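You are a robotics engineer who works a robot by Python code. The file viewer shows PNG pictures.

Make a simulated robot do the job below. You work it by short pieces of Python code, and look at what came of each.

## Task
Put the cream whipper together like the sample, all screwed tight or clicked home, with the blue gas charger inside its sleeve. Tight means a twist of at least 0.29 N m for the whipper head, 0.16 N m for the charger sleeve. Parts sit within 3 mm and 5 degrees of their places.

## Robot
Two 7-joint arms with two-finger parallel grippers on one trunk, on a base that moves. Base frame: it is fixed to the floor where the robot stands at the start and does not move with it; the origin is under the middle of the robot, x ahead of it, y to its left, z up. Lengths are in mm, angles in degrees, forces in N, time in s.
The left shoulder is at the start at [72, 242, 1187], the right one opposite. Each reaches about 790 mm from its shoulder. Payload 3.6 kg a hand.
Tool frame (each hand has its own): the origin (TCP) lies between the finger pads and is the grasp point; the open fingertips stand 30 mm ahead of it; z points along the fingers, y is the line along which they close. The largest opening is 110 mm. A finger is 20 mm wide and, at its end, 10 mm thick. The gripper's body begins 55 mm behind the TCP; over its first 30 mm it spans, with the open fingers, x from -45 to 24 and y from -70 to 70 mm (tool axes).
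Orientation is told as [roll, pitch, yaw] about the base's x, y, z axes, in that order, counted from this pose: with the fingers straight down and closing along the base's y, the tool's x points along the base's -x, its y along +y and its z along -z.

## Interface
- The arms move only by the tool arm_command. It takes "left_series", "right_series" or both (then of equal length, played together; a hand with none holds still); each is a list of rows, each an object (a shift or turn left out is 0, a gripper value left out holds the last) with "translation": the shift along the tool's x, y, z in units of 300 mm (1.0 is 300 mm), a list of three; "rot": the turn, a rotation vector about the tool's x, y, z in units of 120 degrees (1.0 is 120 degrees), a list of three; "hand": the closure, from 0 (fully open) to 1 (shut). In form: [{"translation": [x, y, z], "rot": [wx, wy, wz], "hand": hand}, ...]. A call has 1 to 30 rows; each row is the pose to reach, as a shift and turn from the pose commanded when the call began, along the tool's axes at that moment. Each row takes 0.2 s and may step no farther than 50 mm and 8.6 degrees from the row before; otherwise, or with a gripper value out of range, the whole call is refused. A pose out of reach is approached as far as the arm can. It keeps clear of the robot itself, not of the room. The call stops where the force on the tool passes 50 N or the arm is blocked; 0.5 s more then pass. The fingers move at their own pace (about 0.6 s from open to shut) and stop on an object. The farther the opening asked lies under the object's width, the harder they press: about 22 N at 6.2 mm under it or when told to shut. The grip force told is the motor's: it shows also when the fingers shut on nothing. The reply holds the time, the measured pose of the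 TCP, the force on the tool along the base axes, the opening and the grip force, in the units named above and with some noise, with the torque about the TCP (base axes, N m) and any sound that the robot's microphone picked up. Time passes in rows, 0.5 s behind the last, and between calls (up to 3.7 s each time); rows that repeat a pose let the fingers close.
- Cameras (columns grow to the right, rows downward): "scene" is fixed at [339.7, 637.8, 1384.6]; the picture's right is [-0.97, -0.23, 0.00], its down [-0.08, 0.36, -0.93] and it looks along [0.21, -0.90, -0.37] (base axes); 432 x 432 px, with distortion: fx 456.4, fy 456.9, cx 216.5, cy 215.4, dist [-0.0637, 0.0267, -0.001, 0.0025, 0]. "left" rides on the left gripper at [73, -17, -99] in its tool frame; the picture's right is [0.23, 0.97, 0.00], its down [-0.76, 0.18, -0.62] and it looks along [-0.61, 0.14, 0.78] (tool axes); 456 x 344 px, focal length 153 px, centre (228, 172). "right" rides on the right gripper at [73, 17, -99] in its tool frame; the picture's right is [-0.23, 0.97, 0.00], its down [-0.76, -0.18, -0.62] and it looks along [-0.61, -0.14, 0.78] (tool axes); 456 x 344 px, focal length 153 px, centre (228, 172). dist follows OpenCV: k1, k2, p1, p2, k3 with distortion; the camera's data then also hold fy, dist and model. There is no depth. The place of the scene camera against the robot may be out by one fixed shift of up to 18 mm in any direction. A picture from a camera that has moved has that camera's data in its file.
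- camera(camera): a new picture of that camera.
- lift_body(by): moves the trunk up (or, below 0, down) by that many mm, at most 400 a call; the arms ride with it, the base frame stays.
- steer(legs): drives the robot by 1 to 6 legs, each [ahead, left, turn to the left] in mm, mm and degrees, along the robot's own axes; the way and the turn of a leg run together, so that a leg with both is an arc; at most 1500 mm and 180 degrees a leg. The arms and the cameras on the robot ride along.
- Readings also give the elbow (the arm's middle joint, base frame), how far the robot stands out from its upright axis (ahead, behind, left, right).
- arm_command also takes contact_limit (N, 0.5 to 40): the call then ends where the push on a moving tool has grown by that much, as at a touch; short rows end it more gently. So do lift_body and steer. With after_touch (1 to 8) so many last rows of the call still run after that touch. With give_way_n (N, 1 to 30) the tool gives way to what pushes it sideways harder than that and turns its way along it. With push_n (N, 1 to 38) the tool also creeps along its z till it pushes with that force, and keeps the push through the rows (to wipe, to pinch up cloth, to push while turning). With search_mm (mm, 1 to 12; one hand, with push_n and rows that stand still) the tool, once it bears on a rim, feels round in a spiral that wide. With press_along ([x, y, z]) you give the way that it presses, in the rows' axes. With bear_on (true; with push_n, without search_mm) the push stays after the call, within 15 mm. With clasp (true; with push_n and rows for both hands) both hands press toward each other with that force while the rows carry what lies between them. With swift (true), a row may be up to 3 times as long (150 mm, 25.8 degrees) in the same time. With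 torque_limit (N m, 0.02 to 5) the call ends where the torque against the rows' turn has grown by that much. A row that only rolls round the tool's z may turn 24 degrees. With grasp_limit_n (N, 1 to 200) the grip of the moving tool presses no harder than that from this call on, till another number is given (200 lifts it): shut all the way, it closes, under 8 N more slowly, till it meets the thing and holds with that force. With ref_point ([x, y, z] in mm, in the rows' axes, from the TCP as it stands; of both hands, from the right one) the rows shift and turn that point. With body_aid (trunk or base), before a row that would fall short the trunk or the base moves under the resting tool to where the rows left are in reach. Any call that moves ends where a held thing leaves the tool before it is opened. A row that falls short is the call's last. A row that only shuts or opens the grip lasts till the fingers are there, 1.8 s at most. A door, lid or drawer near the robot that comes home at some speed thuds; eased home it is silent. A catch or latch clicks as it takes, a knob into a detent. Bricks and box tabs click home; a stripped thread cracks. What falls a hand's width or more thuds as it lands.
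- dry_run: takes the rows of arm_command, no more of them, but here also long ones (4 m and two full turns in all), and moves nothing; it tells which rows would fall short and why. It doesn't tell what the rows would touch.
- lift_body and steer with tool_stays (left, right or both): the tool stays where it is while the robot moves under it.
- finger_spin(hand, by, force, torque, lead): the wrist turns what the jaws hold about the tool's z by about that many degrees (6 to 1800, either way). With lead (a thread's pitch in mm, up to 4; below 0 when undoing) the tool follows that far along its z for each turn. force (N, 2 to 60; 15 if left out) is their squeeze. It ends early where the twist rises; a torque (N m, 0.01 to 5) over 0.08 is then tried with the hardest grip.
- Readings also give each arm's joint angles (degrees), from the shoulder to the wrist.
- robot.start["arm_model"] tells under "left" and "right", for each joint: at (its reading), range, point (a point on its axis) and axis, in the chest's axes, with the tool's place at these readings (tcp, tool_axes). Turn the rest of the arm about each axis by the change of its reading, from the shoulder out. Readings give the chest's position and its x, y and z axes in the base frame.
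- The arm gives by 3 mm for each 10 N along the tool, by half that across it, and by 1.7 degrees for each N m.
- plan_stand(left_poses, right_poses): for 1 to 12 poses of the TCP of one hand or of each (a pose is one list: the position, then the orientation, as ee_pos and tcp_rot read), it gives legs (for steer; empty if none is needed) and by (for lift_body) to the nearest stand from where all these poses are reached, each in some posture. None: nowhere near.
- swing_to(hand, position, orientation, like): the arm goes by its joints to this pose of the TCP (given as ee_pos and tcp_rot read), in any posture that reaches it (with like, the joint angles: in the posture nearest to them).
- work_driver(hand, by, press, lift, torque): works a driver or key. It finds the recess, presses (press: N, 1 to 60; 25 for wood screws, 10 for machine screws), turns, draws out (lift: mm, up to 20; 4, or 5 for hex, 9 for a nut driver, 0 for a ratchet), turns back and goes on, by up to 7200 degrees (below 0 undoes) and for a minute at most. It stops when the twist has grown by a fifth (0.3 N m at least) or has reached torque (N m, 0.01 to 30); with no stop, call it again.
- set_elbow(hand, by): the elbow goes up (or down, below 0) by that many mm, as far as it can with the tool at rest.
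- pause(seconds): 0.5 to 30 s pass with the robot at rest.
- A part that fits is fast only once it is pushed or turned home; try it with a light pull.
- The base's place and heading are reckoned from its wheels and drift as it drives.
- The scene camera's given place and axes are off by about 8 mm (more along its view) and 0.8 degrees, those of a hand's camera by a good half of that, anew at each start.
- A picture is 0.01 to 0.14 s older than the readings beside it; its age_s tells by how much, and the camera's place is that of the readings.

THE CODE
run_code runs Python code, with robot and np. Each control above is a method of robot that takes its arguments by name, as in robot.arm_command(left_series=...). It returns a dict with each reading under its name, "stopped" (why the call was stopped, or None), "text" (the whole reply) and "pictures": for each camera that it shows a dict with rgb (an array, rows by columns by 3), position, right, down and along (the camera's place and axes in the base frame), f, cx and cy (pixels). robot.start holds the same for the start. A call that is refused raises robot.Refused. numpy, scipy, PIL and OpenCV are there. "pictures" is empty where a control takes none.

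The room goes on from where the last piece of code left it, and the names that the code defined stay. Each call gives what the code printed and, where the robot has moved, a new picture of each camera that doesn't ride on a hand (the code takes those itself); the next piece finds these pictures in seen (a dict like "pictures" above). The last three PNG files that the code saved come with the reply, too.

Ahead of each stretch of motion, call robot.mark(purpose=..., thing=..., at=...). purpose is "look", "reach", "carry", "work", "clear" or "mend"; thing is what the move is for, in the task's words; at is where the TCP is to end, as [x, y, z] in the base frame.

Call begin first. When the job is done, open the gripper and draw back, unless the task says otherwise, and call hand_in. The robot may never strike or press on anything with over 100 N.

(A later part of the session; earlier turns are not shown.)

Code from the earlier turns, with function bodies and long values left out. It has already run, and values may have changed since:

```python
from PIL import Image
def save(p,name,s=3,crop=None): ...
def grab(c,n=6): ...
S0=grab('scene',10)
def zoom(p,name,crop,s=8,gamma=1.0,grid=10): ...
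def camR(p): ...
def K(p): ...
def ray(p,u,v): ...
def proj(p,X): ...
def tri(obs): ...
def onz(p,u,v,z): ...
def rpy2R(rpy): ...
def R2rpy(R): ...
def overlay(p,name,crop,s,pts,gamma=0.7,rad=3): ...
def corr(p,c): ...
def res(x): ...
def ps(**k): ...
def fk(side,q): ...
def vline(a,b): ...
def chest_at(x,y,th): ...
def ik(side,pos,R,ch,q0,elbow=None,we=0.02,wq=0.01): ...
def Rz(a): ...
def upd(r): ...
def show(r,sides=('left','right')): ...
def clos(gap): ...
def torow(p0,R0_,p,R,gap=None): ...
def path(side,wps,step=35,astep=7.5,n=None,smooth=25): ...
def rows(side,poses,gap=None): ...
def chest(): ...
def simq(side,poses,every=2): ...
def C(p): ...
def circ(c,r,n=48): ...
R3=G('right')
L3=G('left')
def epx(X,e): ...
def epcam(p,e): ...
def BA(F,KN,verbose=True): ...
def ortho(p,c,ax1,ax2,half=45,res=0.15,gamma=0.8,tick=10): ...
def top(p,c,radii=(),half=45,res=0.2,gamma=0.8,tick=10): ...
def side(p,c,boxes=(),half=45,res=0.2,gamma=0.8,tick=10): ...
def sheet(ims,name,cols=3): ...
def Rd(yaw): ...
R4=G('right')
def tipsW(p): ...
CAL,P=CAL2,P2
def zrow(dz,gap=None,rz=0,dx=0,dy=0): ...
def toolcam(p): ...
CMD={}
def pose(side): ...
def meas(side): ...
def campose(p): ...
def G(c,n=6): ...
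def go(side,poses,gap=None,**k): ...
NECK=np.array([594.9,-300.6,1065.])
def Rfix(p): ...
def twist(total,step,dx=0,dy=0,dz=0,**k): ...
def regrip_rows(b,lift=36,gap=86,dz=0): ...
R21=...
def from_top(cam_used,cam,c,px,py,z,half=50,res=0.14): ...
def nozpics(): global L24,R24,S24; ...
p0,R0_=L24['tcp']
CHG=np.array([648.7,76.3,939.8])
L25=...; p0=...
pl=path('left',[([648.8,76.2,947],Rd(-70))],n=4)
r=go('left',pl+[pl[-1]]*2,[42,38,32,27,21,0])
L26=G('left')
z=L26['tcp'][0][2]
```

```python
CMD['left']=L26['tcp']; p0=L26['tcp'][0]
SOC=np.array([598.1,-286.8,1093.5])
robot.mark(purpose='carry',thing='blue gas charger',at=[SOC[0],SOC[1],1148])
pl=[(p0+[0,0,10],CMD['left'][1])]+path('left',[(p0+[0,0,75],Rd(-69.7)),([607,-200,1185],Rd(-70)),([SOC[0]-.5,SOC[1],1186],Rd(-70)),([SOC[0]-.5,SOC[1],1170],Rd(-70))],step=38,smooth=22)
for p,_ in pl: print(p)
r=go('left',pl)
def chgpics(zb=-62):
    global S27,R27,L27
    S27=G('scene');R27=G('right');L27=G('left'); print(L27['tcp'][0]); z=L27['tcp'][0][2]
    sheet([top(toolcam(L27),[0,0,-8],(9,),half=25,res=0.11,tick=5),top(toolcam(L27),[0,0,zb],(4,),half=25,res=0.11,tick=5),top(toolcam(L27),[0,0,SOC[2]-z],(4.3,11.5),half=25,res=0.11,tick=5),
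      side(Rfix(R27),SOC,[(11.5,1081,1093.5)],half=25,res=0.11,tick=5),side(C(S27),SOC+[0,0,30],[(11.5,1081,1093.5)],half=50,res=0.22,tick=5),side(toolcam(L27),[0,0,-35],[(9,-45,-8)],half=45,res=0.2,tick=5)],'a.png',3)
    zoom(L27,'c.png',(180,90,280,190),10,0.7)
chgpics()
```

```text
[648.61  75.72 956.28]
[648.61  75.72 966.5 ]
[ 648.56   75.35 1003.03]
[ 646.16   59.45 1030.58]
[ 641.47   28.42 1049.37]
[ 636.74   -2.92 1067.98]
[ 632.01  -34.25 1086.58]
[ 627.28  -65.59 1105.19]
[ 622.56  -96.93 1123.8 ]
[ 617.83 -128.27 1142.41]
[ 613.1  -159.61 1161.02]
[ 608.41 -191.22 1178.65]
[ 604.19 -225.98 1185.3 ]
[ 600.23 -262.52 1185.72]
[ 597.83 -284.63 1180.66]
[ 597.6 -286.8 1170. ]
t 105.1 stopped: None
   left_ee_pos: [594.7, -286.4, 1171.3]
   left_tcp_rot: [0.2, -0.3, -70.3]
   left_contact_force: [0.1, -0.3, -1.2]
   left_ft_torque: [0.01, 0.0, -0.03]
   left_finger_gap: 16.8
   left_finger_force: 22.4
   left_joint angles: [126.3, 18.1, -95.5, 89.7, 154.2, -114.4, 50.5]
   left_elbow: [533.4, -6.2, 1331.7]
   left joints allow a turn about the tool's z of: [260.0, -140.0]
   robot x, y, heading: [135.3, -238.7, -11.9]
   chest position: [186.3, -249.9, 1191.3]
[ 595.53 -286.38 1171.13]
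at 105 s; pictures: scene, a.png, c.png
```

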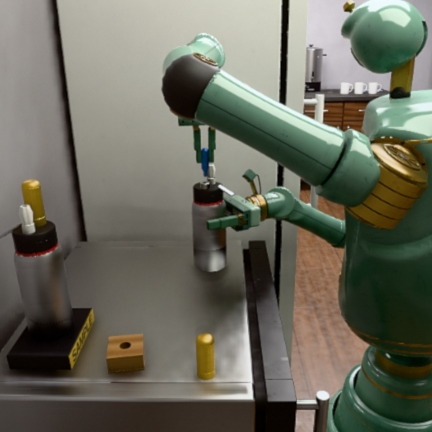

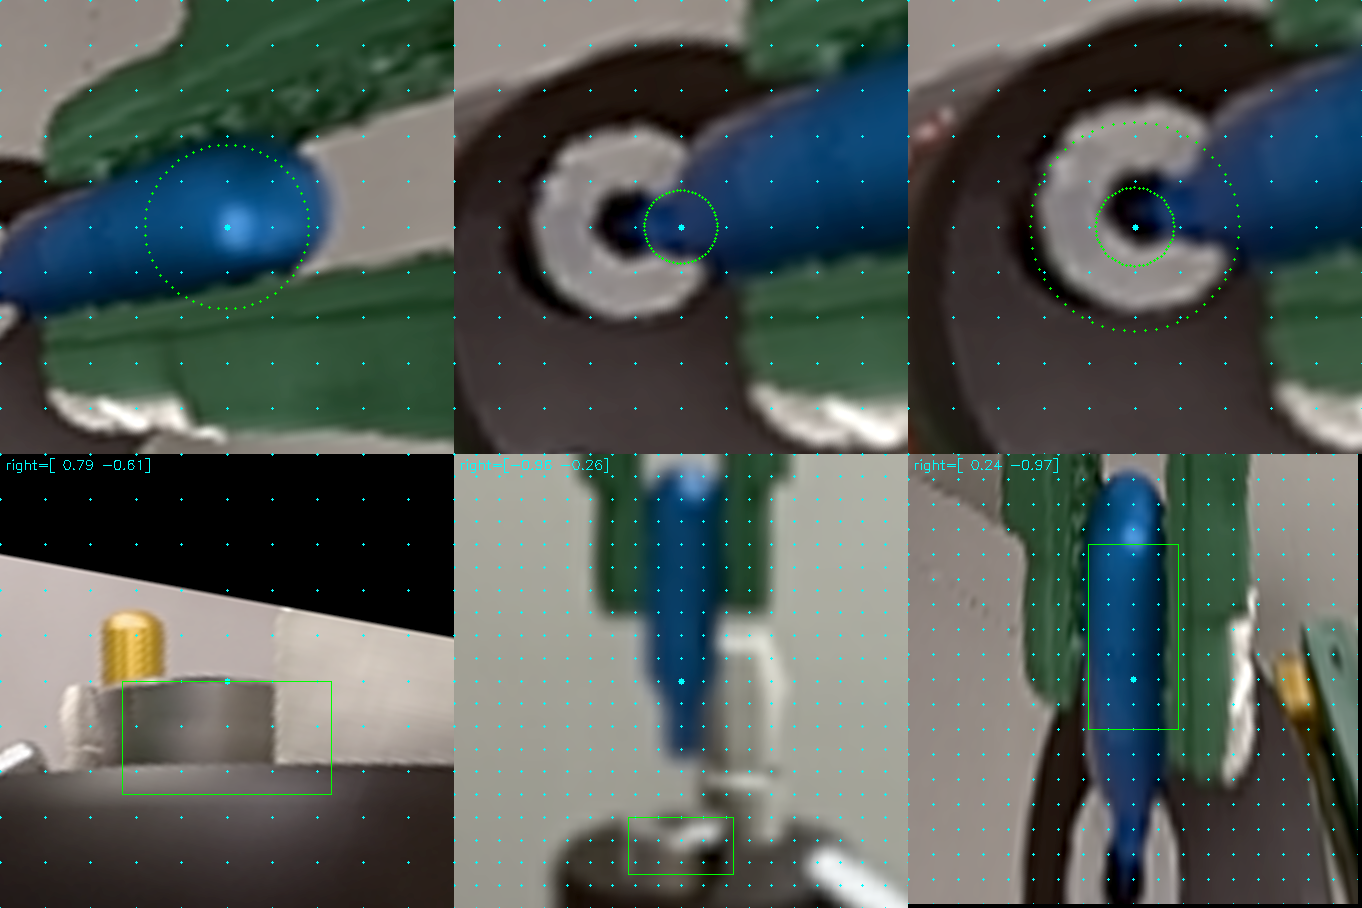

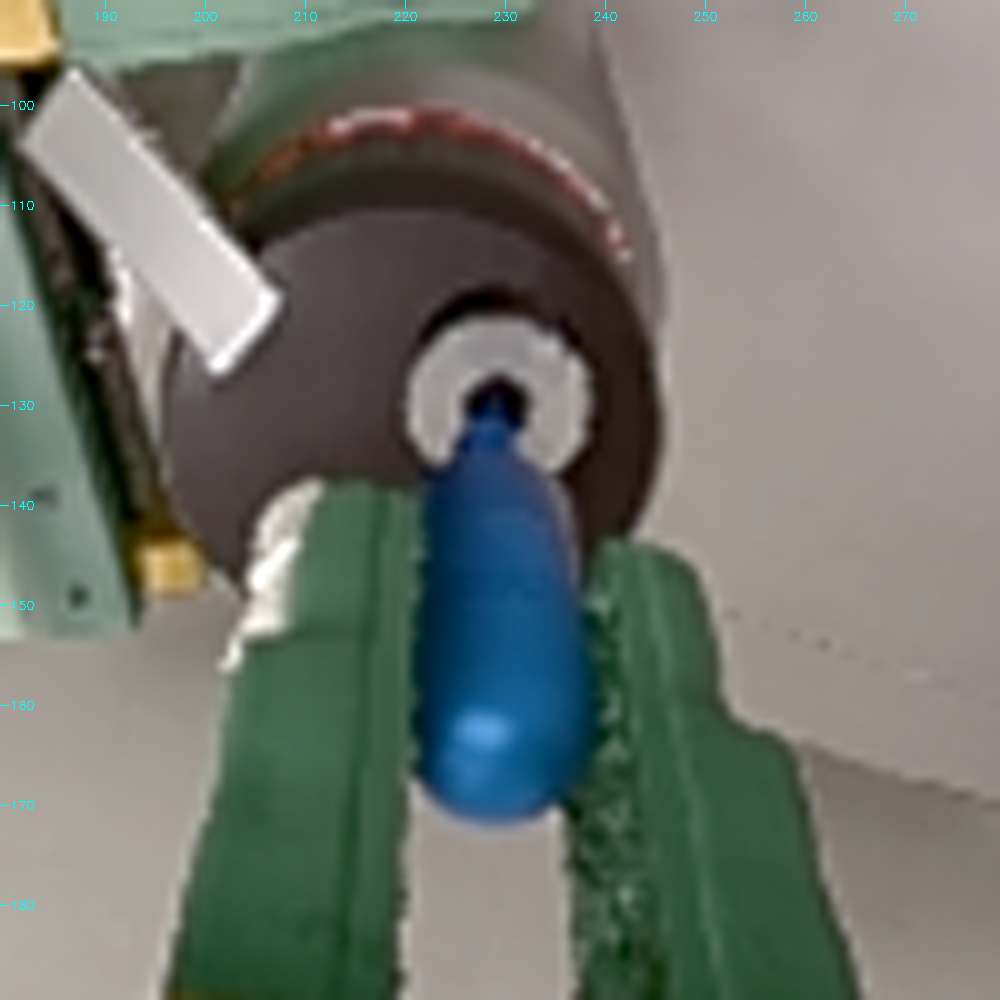

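```python
CMD['left']=L27['tcp']; t_=L27['tcp'][0]+[2.3,-1.0,-10]
r=go('left',path('left',[(t_,Rd(-70.2))],n=3))
chgpics(-64.5)
im=np.array(Image.open('a.png')); 
sheet([side(Rfix(R27),SOC,half=18,res=0.05,tick=5),side(Rfix(R21),SOC,half=18,res=0.05,tick=5)],'b.png',2)
```

```text
t 106.1 stopped: None
   left_ee_pos: [597.0, -288.4, 1160.9]
   left_tcp_rot: [0.3, 0.4, -70.4]
   left_contact_force: [-0.4, 0.0, -0.2]
   left_ft_torque: [-0.04, 0.03, -0.01]
   left_finger_gap: 16.8
   left_finger_force: 22.6
   left_joint angles: [125.2, 17.8, -95.9, 90.0, 152.9, -113.9, 50.4]
   left_elbow: [535.2, -10.0, 1325.8]
   left joints allow a turn about the tool's z of: [260.0, -140.0]
   robot x, y, heading: [135.3, -238.7, -11.9]
   chest position: [186.3, -250.1, 1191.4]
[ 597.45 -288.46 1160.63]
at 106 s; pictures: scene, a.png, c.png, b.png
```

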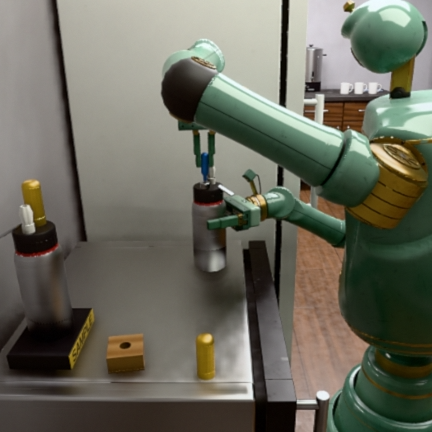

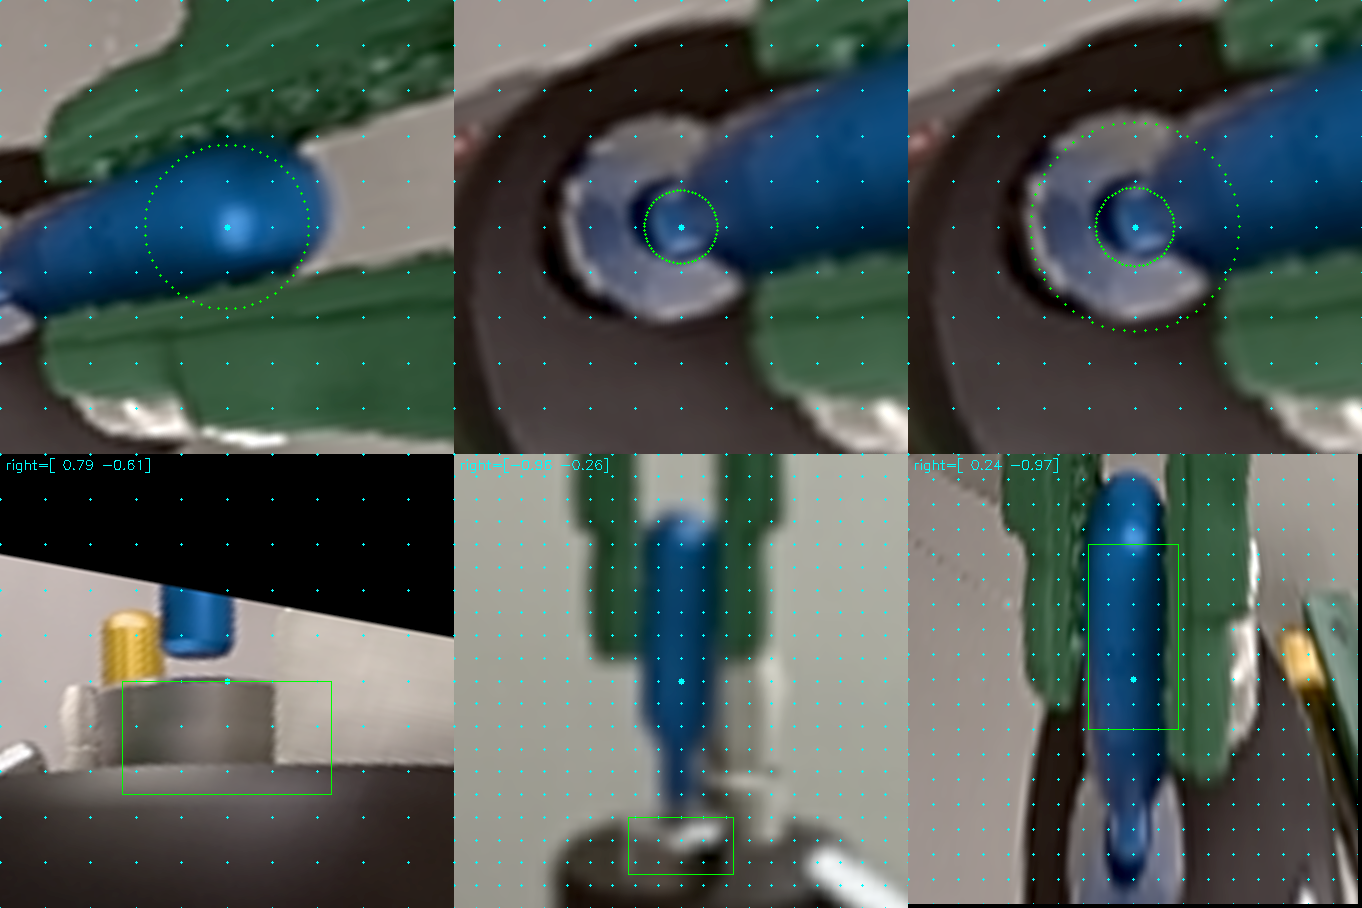

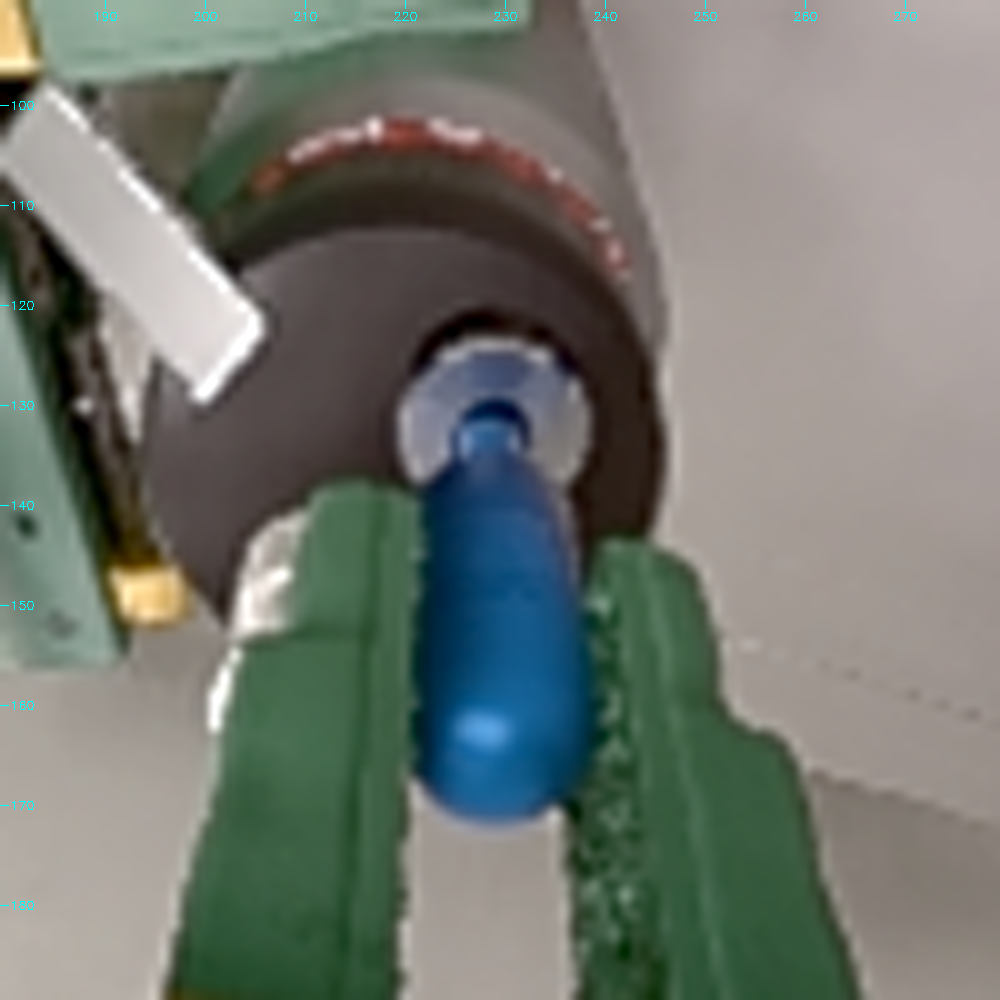

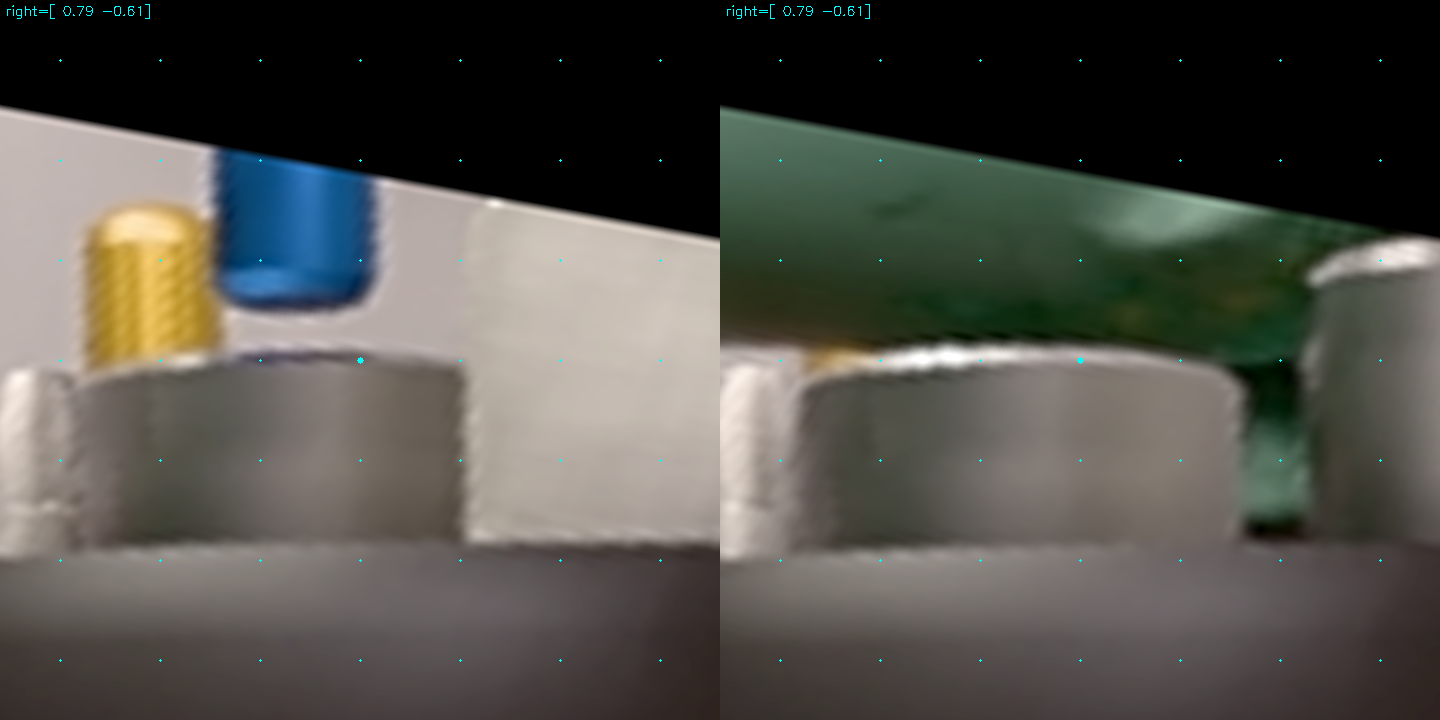

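```python
CMD['left']=L27['tcp']; p0,R0_=L27['tcp']
zs=[1.2,2.4,3.6,5,6.5,8,9.5,11,12,13,14,15,16]
r=go('left',[(p0+[0.25,0.15,-z],R0_) for z in zs],contact_limit=4); print(r['right_contact_force'],r['right_ft_torque'])
chgpics(-64.5)
```

```text
t 107.9 stopped: stopped in row 6 (left hand): the force on the tool changed by as much as was asked; the commanded pose now lies on the row's line, as far along as the tool got
   left_ee_pos: [597.7, -287.9, 1156.4]
   left_tcp_rot: [0.3, 0.3, -70.2]
   left_contact_force: [0.4, 1.8, 1.4]
   left_ft_torque: [0.04, -0.04, -0.02]
   left_finger_gap: 16.8
   left_finger_force: 21.8
   left_joint angles: [124.7, 17.8, -95.9, 90.3, 152.1, -113.3, 50.4]
   left_elbow: [535.5, -9.2, 1325.1]
   left joints allow a turn about the tool's z of: [260.0, -140.0]
   robot x, y, heading: [135.3, -238.7, -11.9]
   chest position: [186.3, -250.0, 1191.4]
   stopped in row 6 (left hand): the force on the tool changed by as much as was asked; the commanded pose now lies on the row's line, as far along as the tool got
[-0.7, -1.2, 1.8] [0.09, 0.0, 0.11]
[ 597.34 -287.87 1156.37]
at 108 s; pictures: scene, a.png, c.png
```

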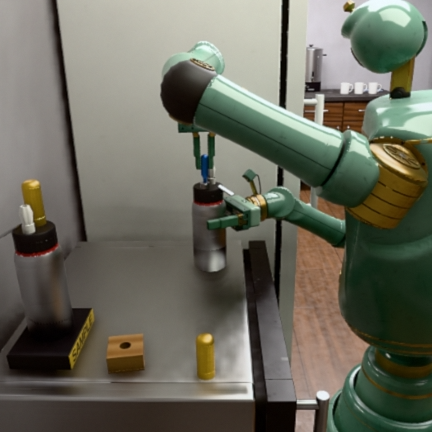

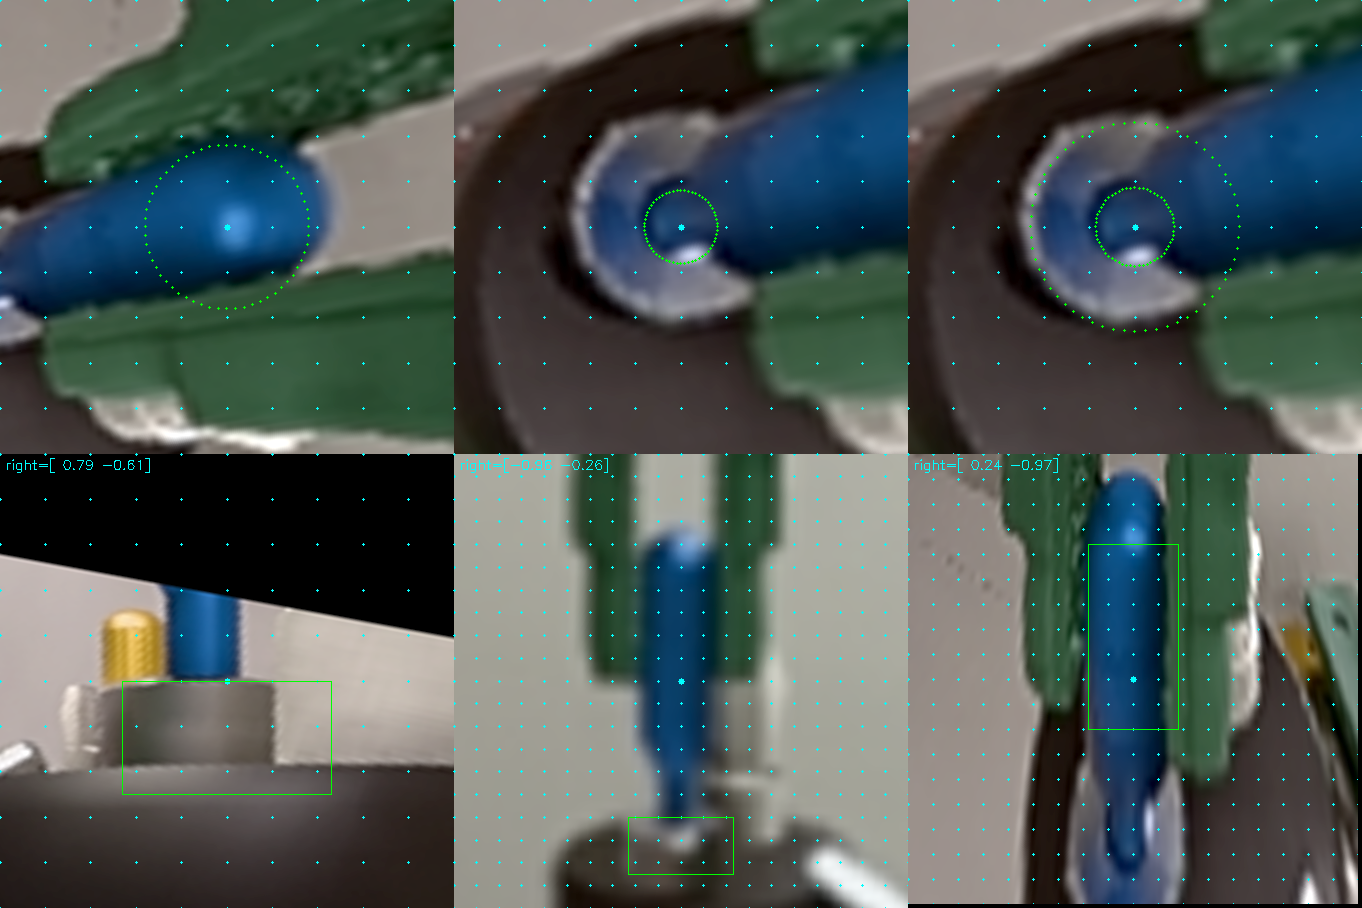

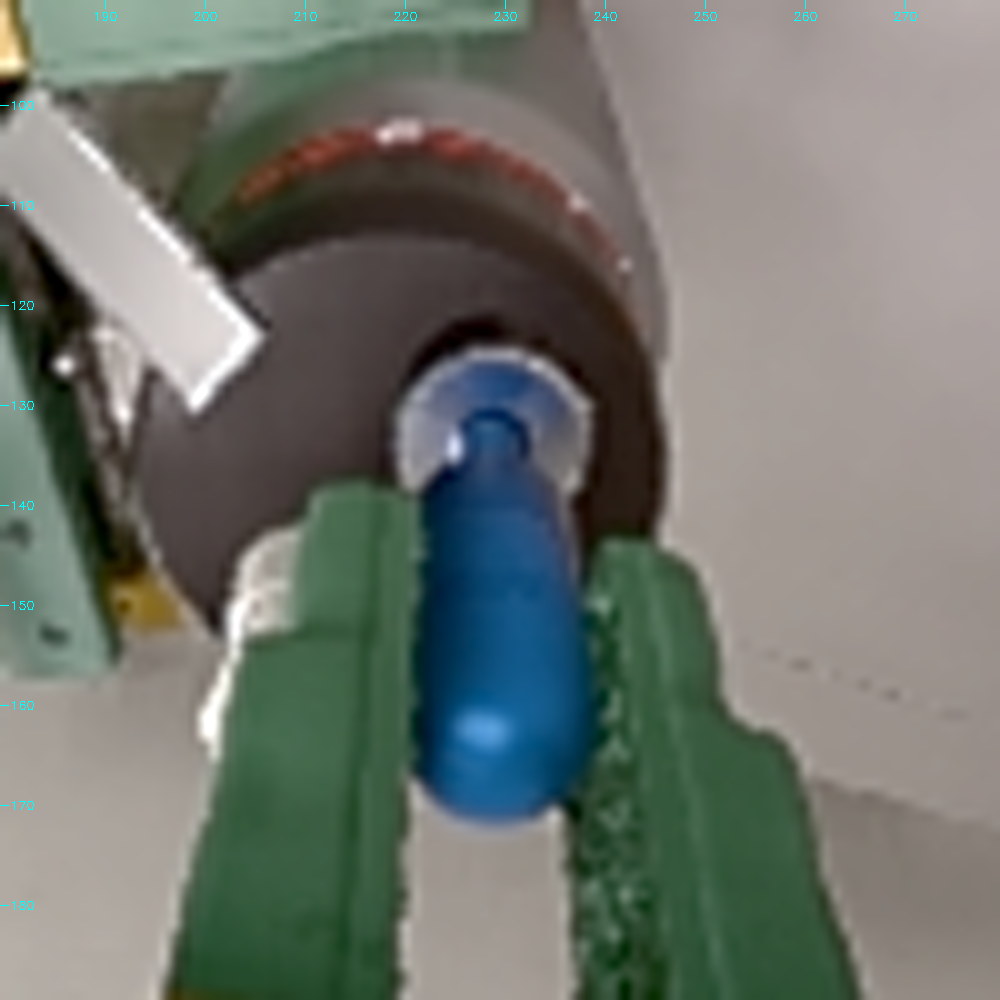

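```python
robot.mark(purpose='work',thing='blue gas charger',at=[597.2,-287.5,1148])
d=meas('left')[1].T@[-0.25,0.5,0]
r=upd(robot.arm_command(left_series=[zrow(0,dx=d[0],dy=d[1])]*7,push_n=8)); CMD.pop('left',None); show(r,('left',)); print(r['right_contact_force'],r['right_ft_torque'])
chgpics(-64.5)
```

```text
t 109.5 stopped: None
   left_ee_pos: [597.4, -286.8, 1149.2]
   left_tcp_rot: [0.6, 0.3, -70.3]
   left_contact_force: [2.4, 0.9, 4.6]
   left_mean force: [1.29, 1.35, 3.12]
   left_ft_torque: [0.1, -0.14, 0.01]
   left_finger_gap: 16.8
   left_finger_force: 22.1
   left_joint angles: [124.0, 18.1, -96.1, 91.2, 150.8, -112.5, 50.5]
   left_elbow: [540.8, -5.5, 1320.6]
   left joints allow a turn about the tool's z of: [260.0, -140.0]
   robot x, y, heading: [135.3, -238.7, -11.9]
   chest position: [186.2, -249.9, 1191.4]
[-1.1, -0.4, 2.2] [0.08, 0.03, 0.0]
[ 597.4  -286.85 1149.5 ]
at 109 s; pictures: scene, a.png, c.png
```

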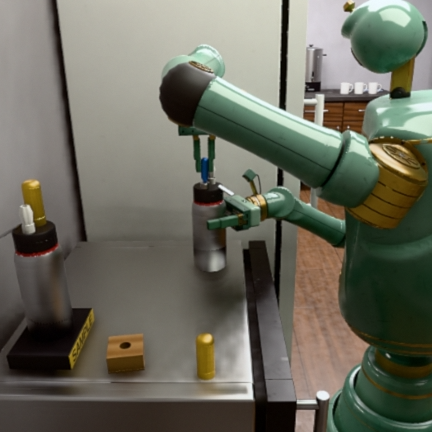

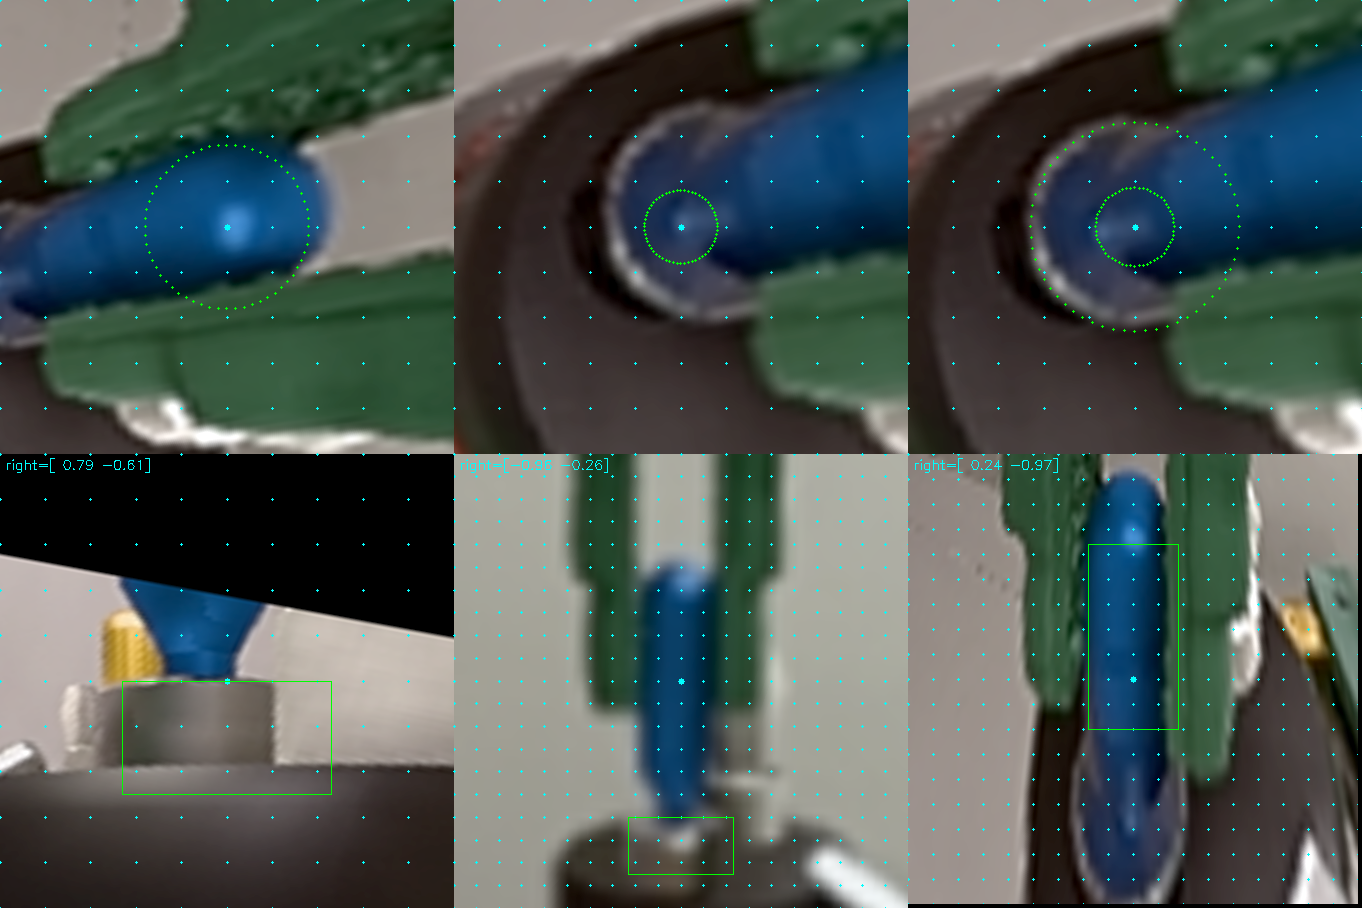

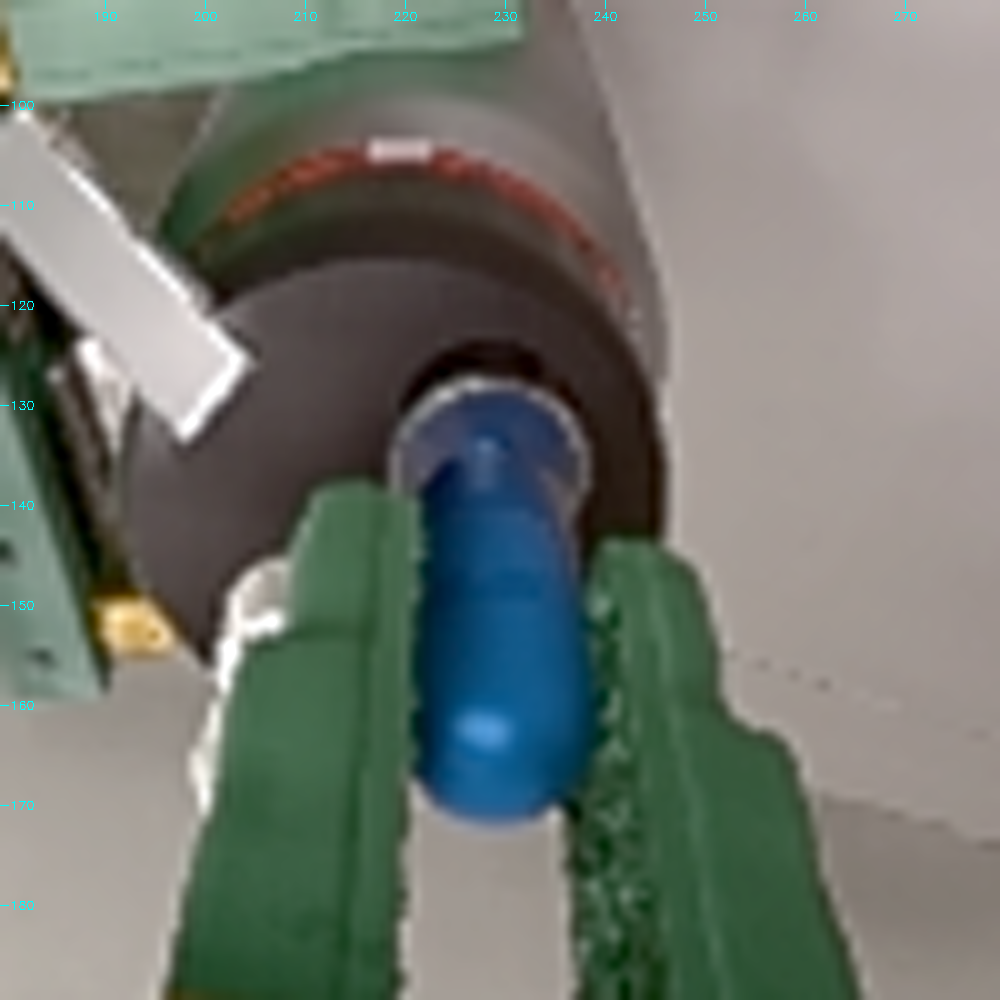

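```python
d=meas('left')[1].T@[0.3,0.1,0]
Rprev=R27
r=upd(robot.arm_command(left_series=[zrow(0,dx=d[0],dy=d[1])]*5,push_n=12)); CMD.pop('left',None); show(r,('left',)); print(r['right_contact_force'],r['right_ft_torque'])
chgpics(-64.5)
sheet([side(Rfix(Rprev),SOC,half=18,res=0.05,tick=5),side(Rfix(R27),SOC,half=18,res=0.05,tick=5)],'b.png',2)
```

```text
t 110.7 stopped: None
   left_ee_pos: [596.3, -287.3, 1144.0]
   left_tcp_rot: [0.4, 0.2, -70.3]
   left_contact_force: [0.5, 0.9, 10.9]
   left_mean force: [0.89, 1.12, 6.47]
   left_ft_torque: [0.07, -0.01, 0.0]
   left_finger_gap: 16.8
   left_finger_force: 22.2
   left_joint angles: [123.4, 18.2, -96.1, 91.4, 150.2, -112.1, 50.3]
   left_elbow: [542.6, -3.0, 1314.7]
   left joints allow a turn about the tool's z of: [260.0, -150.0]
   robot x, y, heading: [135.3, -238.7, -11.9]
   chest position: [185.8, -249.9, 1191.5]
   heard: snap
[1.3, -1.3, 0.3] [0.08, 0.02, 0.06]
[ 596.53 -287.49 1144.21]
at 111 s; pictures: scene, a.png, c.png, b.png
```

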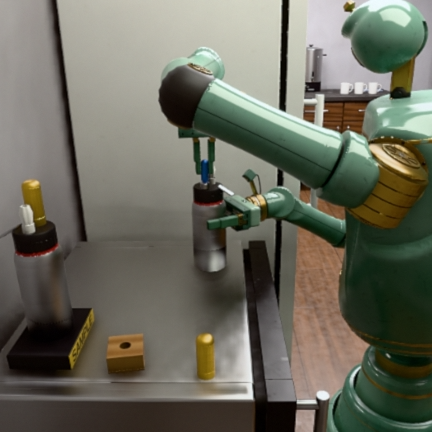

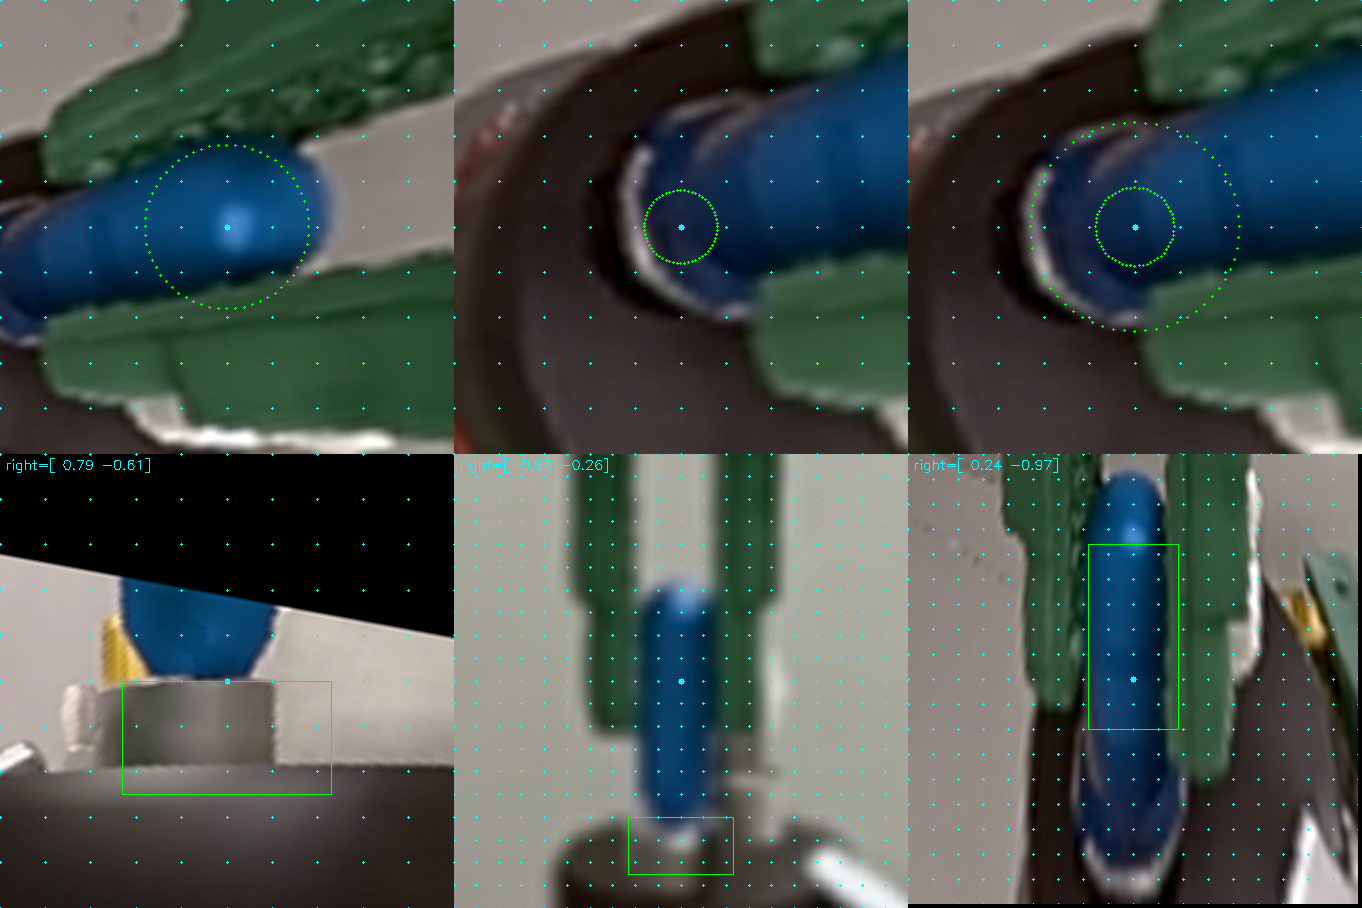

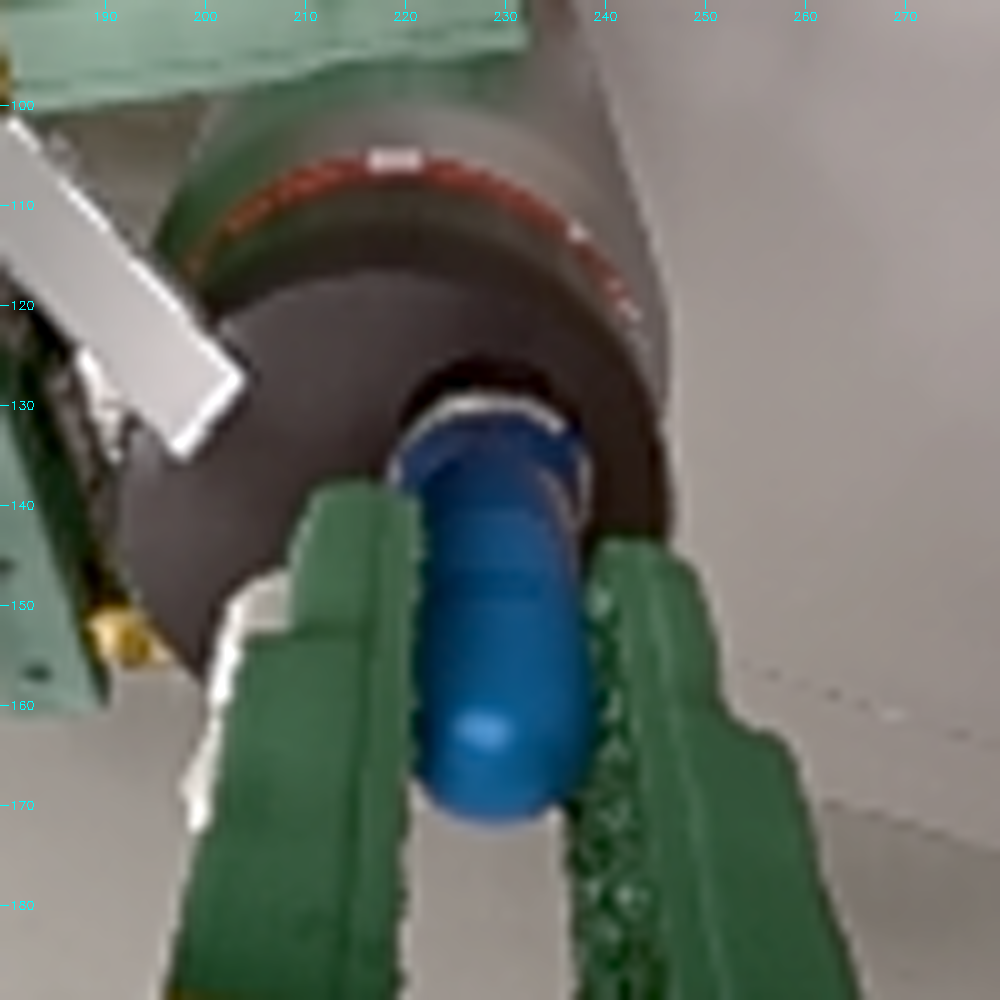

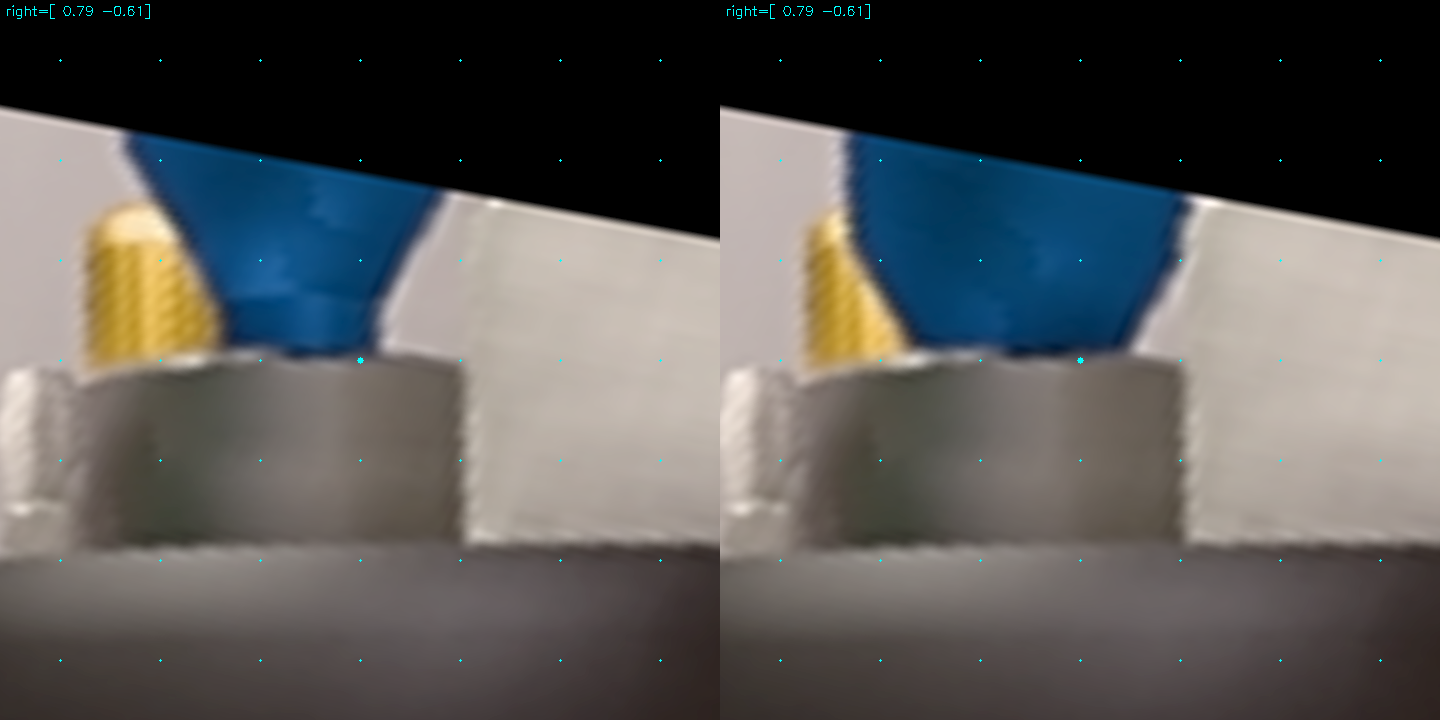

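```python
Rprev=R27
r=upd(robot.arm_command(left_series=[zrow(-3),zrow(-4.8),zrow(-5.7)])); show(r,('left',)); print(r['right_contact_force'],r['right_ft_torque'])
R27=G('right');L27=G('left'); print(L27['tcp'][0])
sheet([side(Rfix(Rprev),SOC,half=18,res=0.05,tick=5),side(Rfix(R27),SOC,half=18,res=0.05,tick=5)],'b.png',2)
SLV=np.array([505.7,78.4,915.]); bs=[(14,880,945)]
sheet([side(C(S0),SLV,bs,half=50,res=0.2,tick=5),side(C(R4),SLV,bs,half=50,res=0.2,tick=5),side(C(L3),SLV,bs,half=50,res=0.2,tick=5),side(C(S0),P['samp_sl']-[0,0,40],half=50,res=0.2,tick=5),side(C(R3),P['samp_sl']-[0,0,40],half=50,res=0.2,tick=5),side(C(L3),P['samp_sl']-[0,0,40],half=50,res=0.2,tick=5)],'a.png',3)
```

```text
t 111.6 stopped: None
   left_ee_pos: [596.5, -287.4, 1144.1]
   left_tcp_rot: [0.3, 0.4, -70.5]
   left_contact_force: [-0.4, 0.8, -4.1]
   left_ft_torque: [-0.01, -0.02, 0.0]
   left_finger_gap: 16.8
   left_finger_force: 21.8
   left_joint angles: [123.5, 18.2, -96.1, 91.3, 150.5, -112.2, 50.2]
   left_elbow: [537.1, -4.8, 1315.1]
   left joints allow a turn about the tool's z of: [260.0, -150.0]
   robot x, y, heading: [135.3, -238.7, -11.9]
   chest position: [186.5, -250.0, 1191.2]
[-1.6, -0.3, 2.2] [-0.03, 0.07, 0.03]
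[ 597.16 -286.8  1144.38]
at 112 s; pictures: scene, b.png, a.png
```

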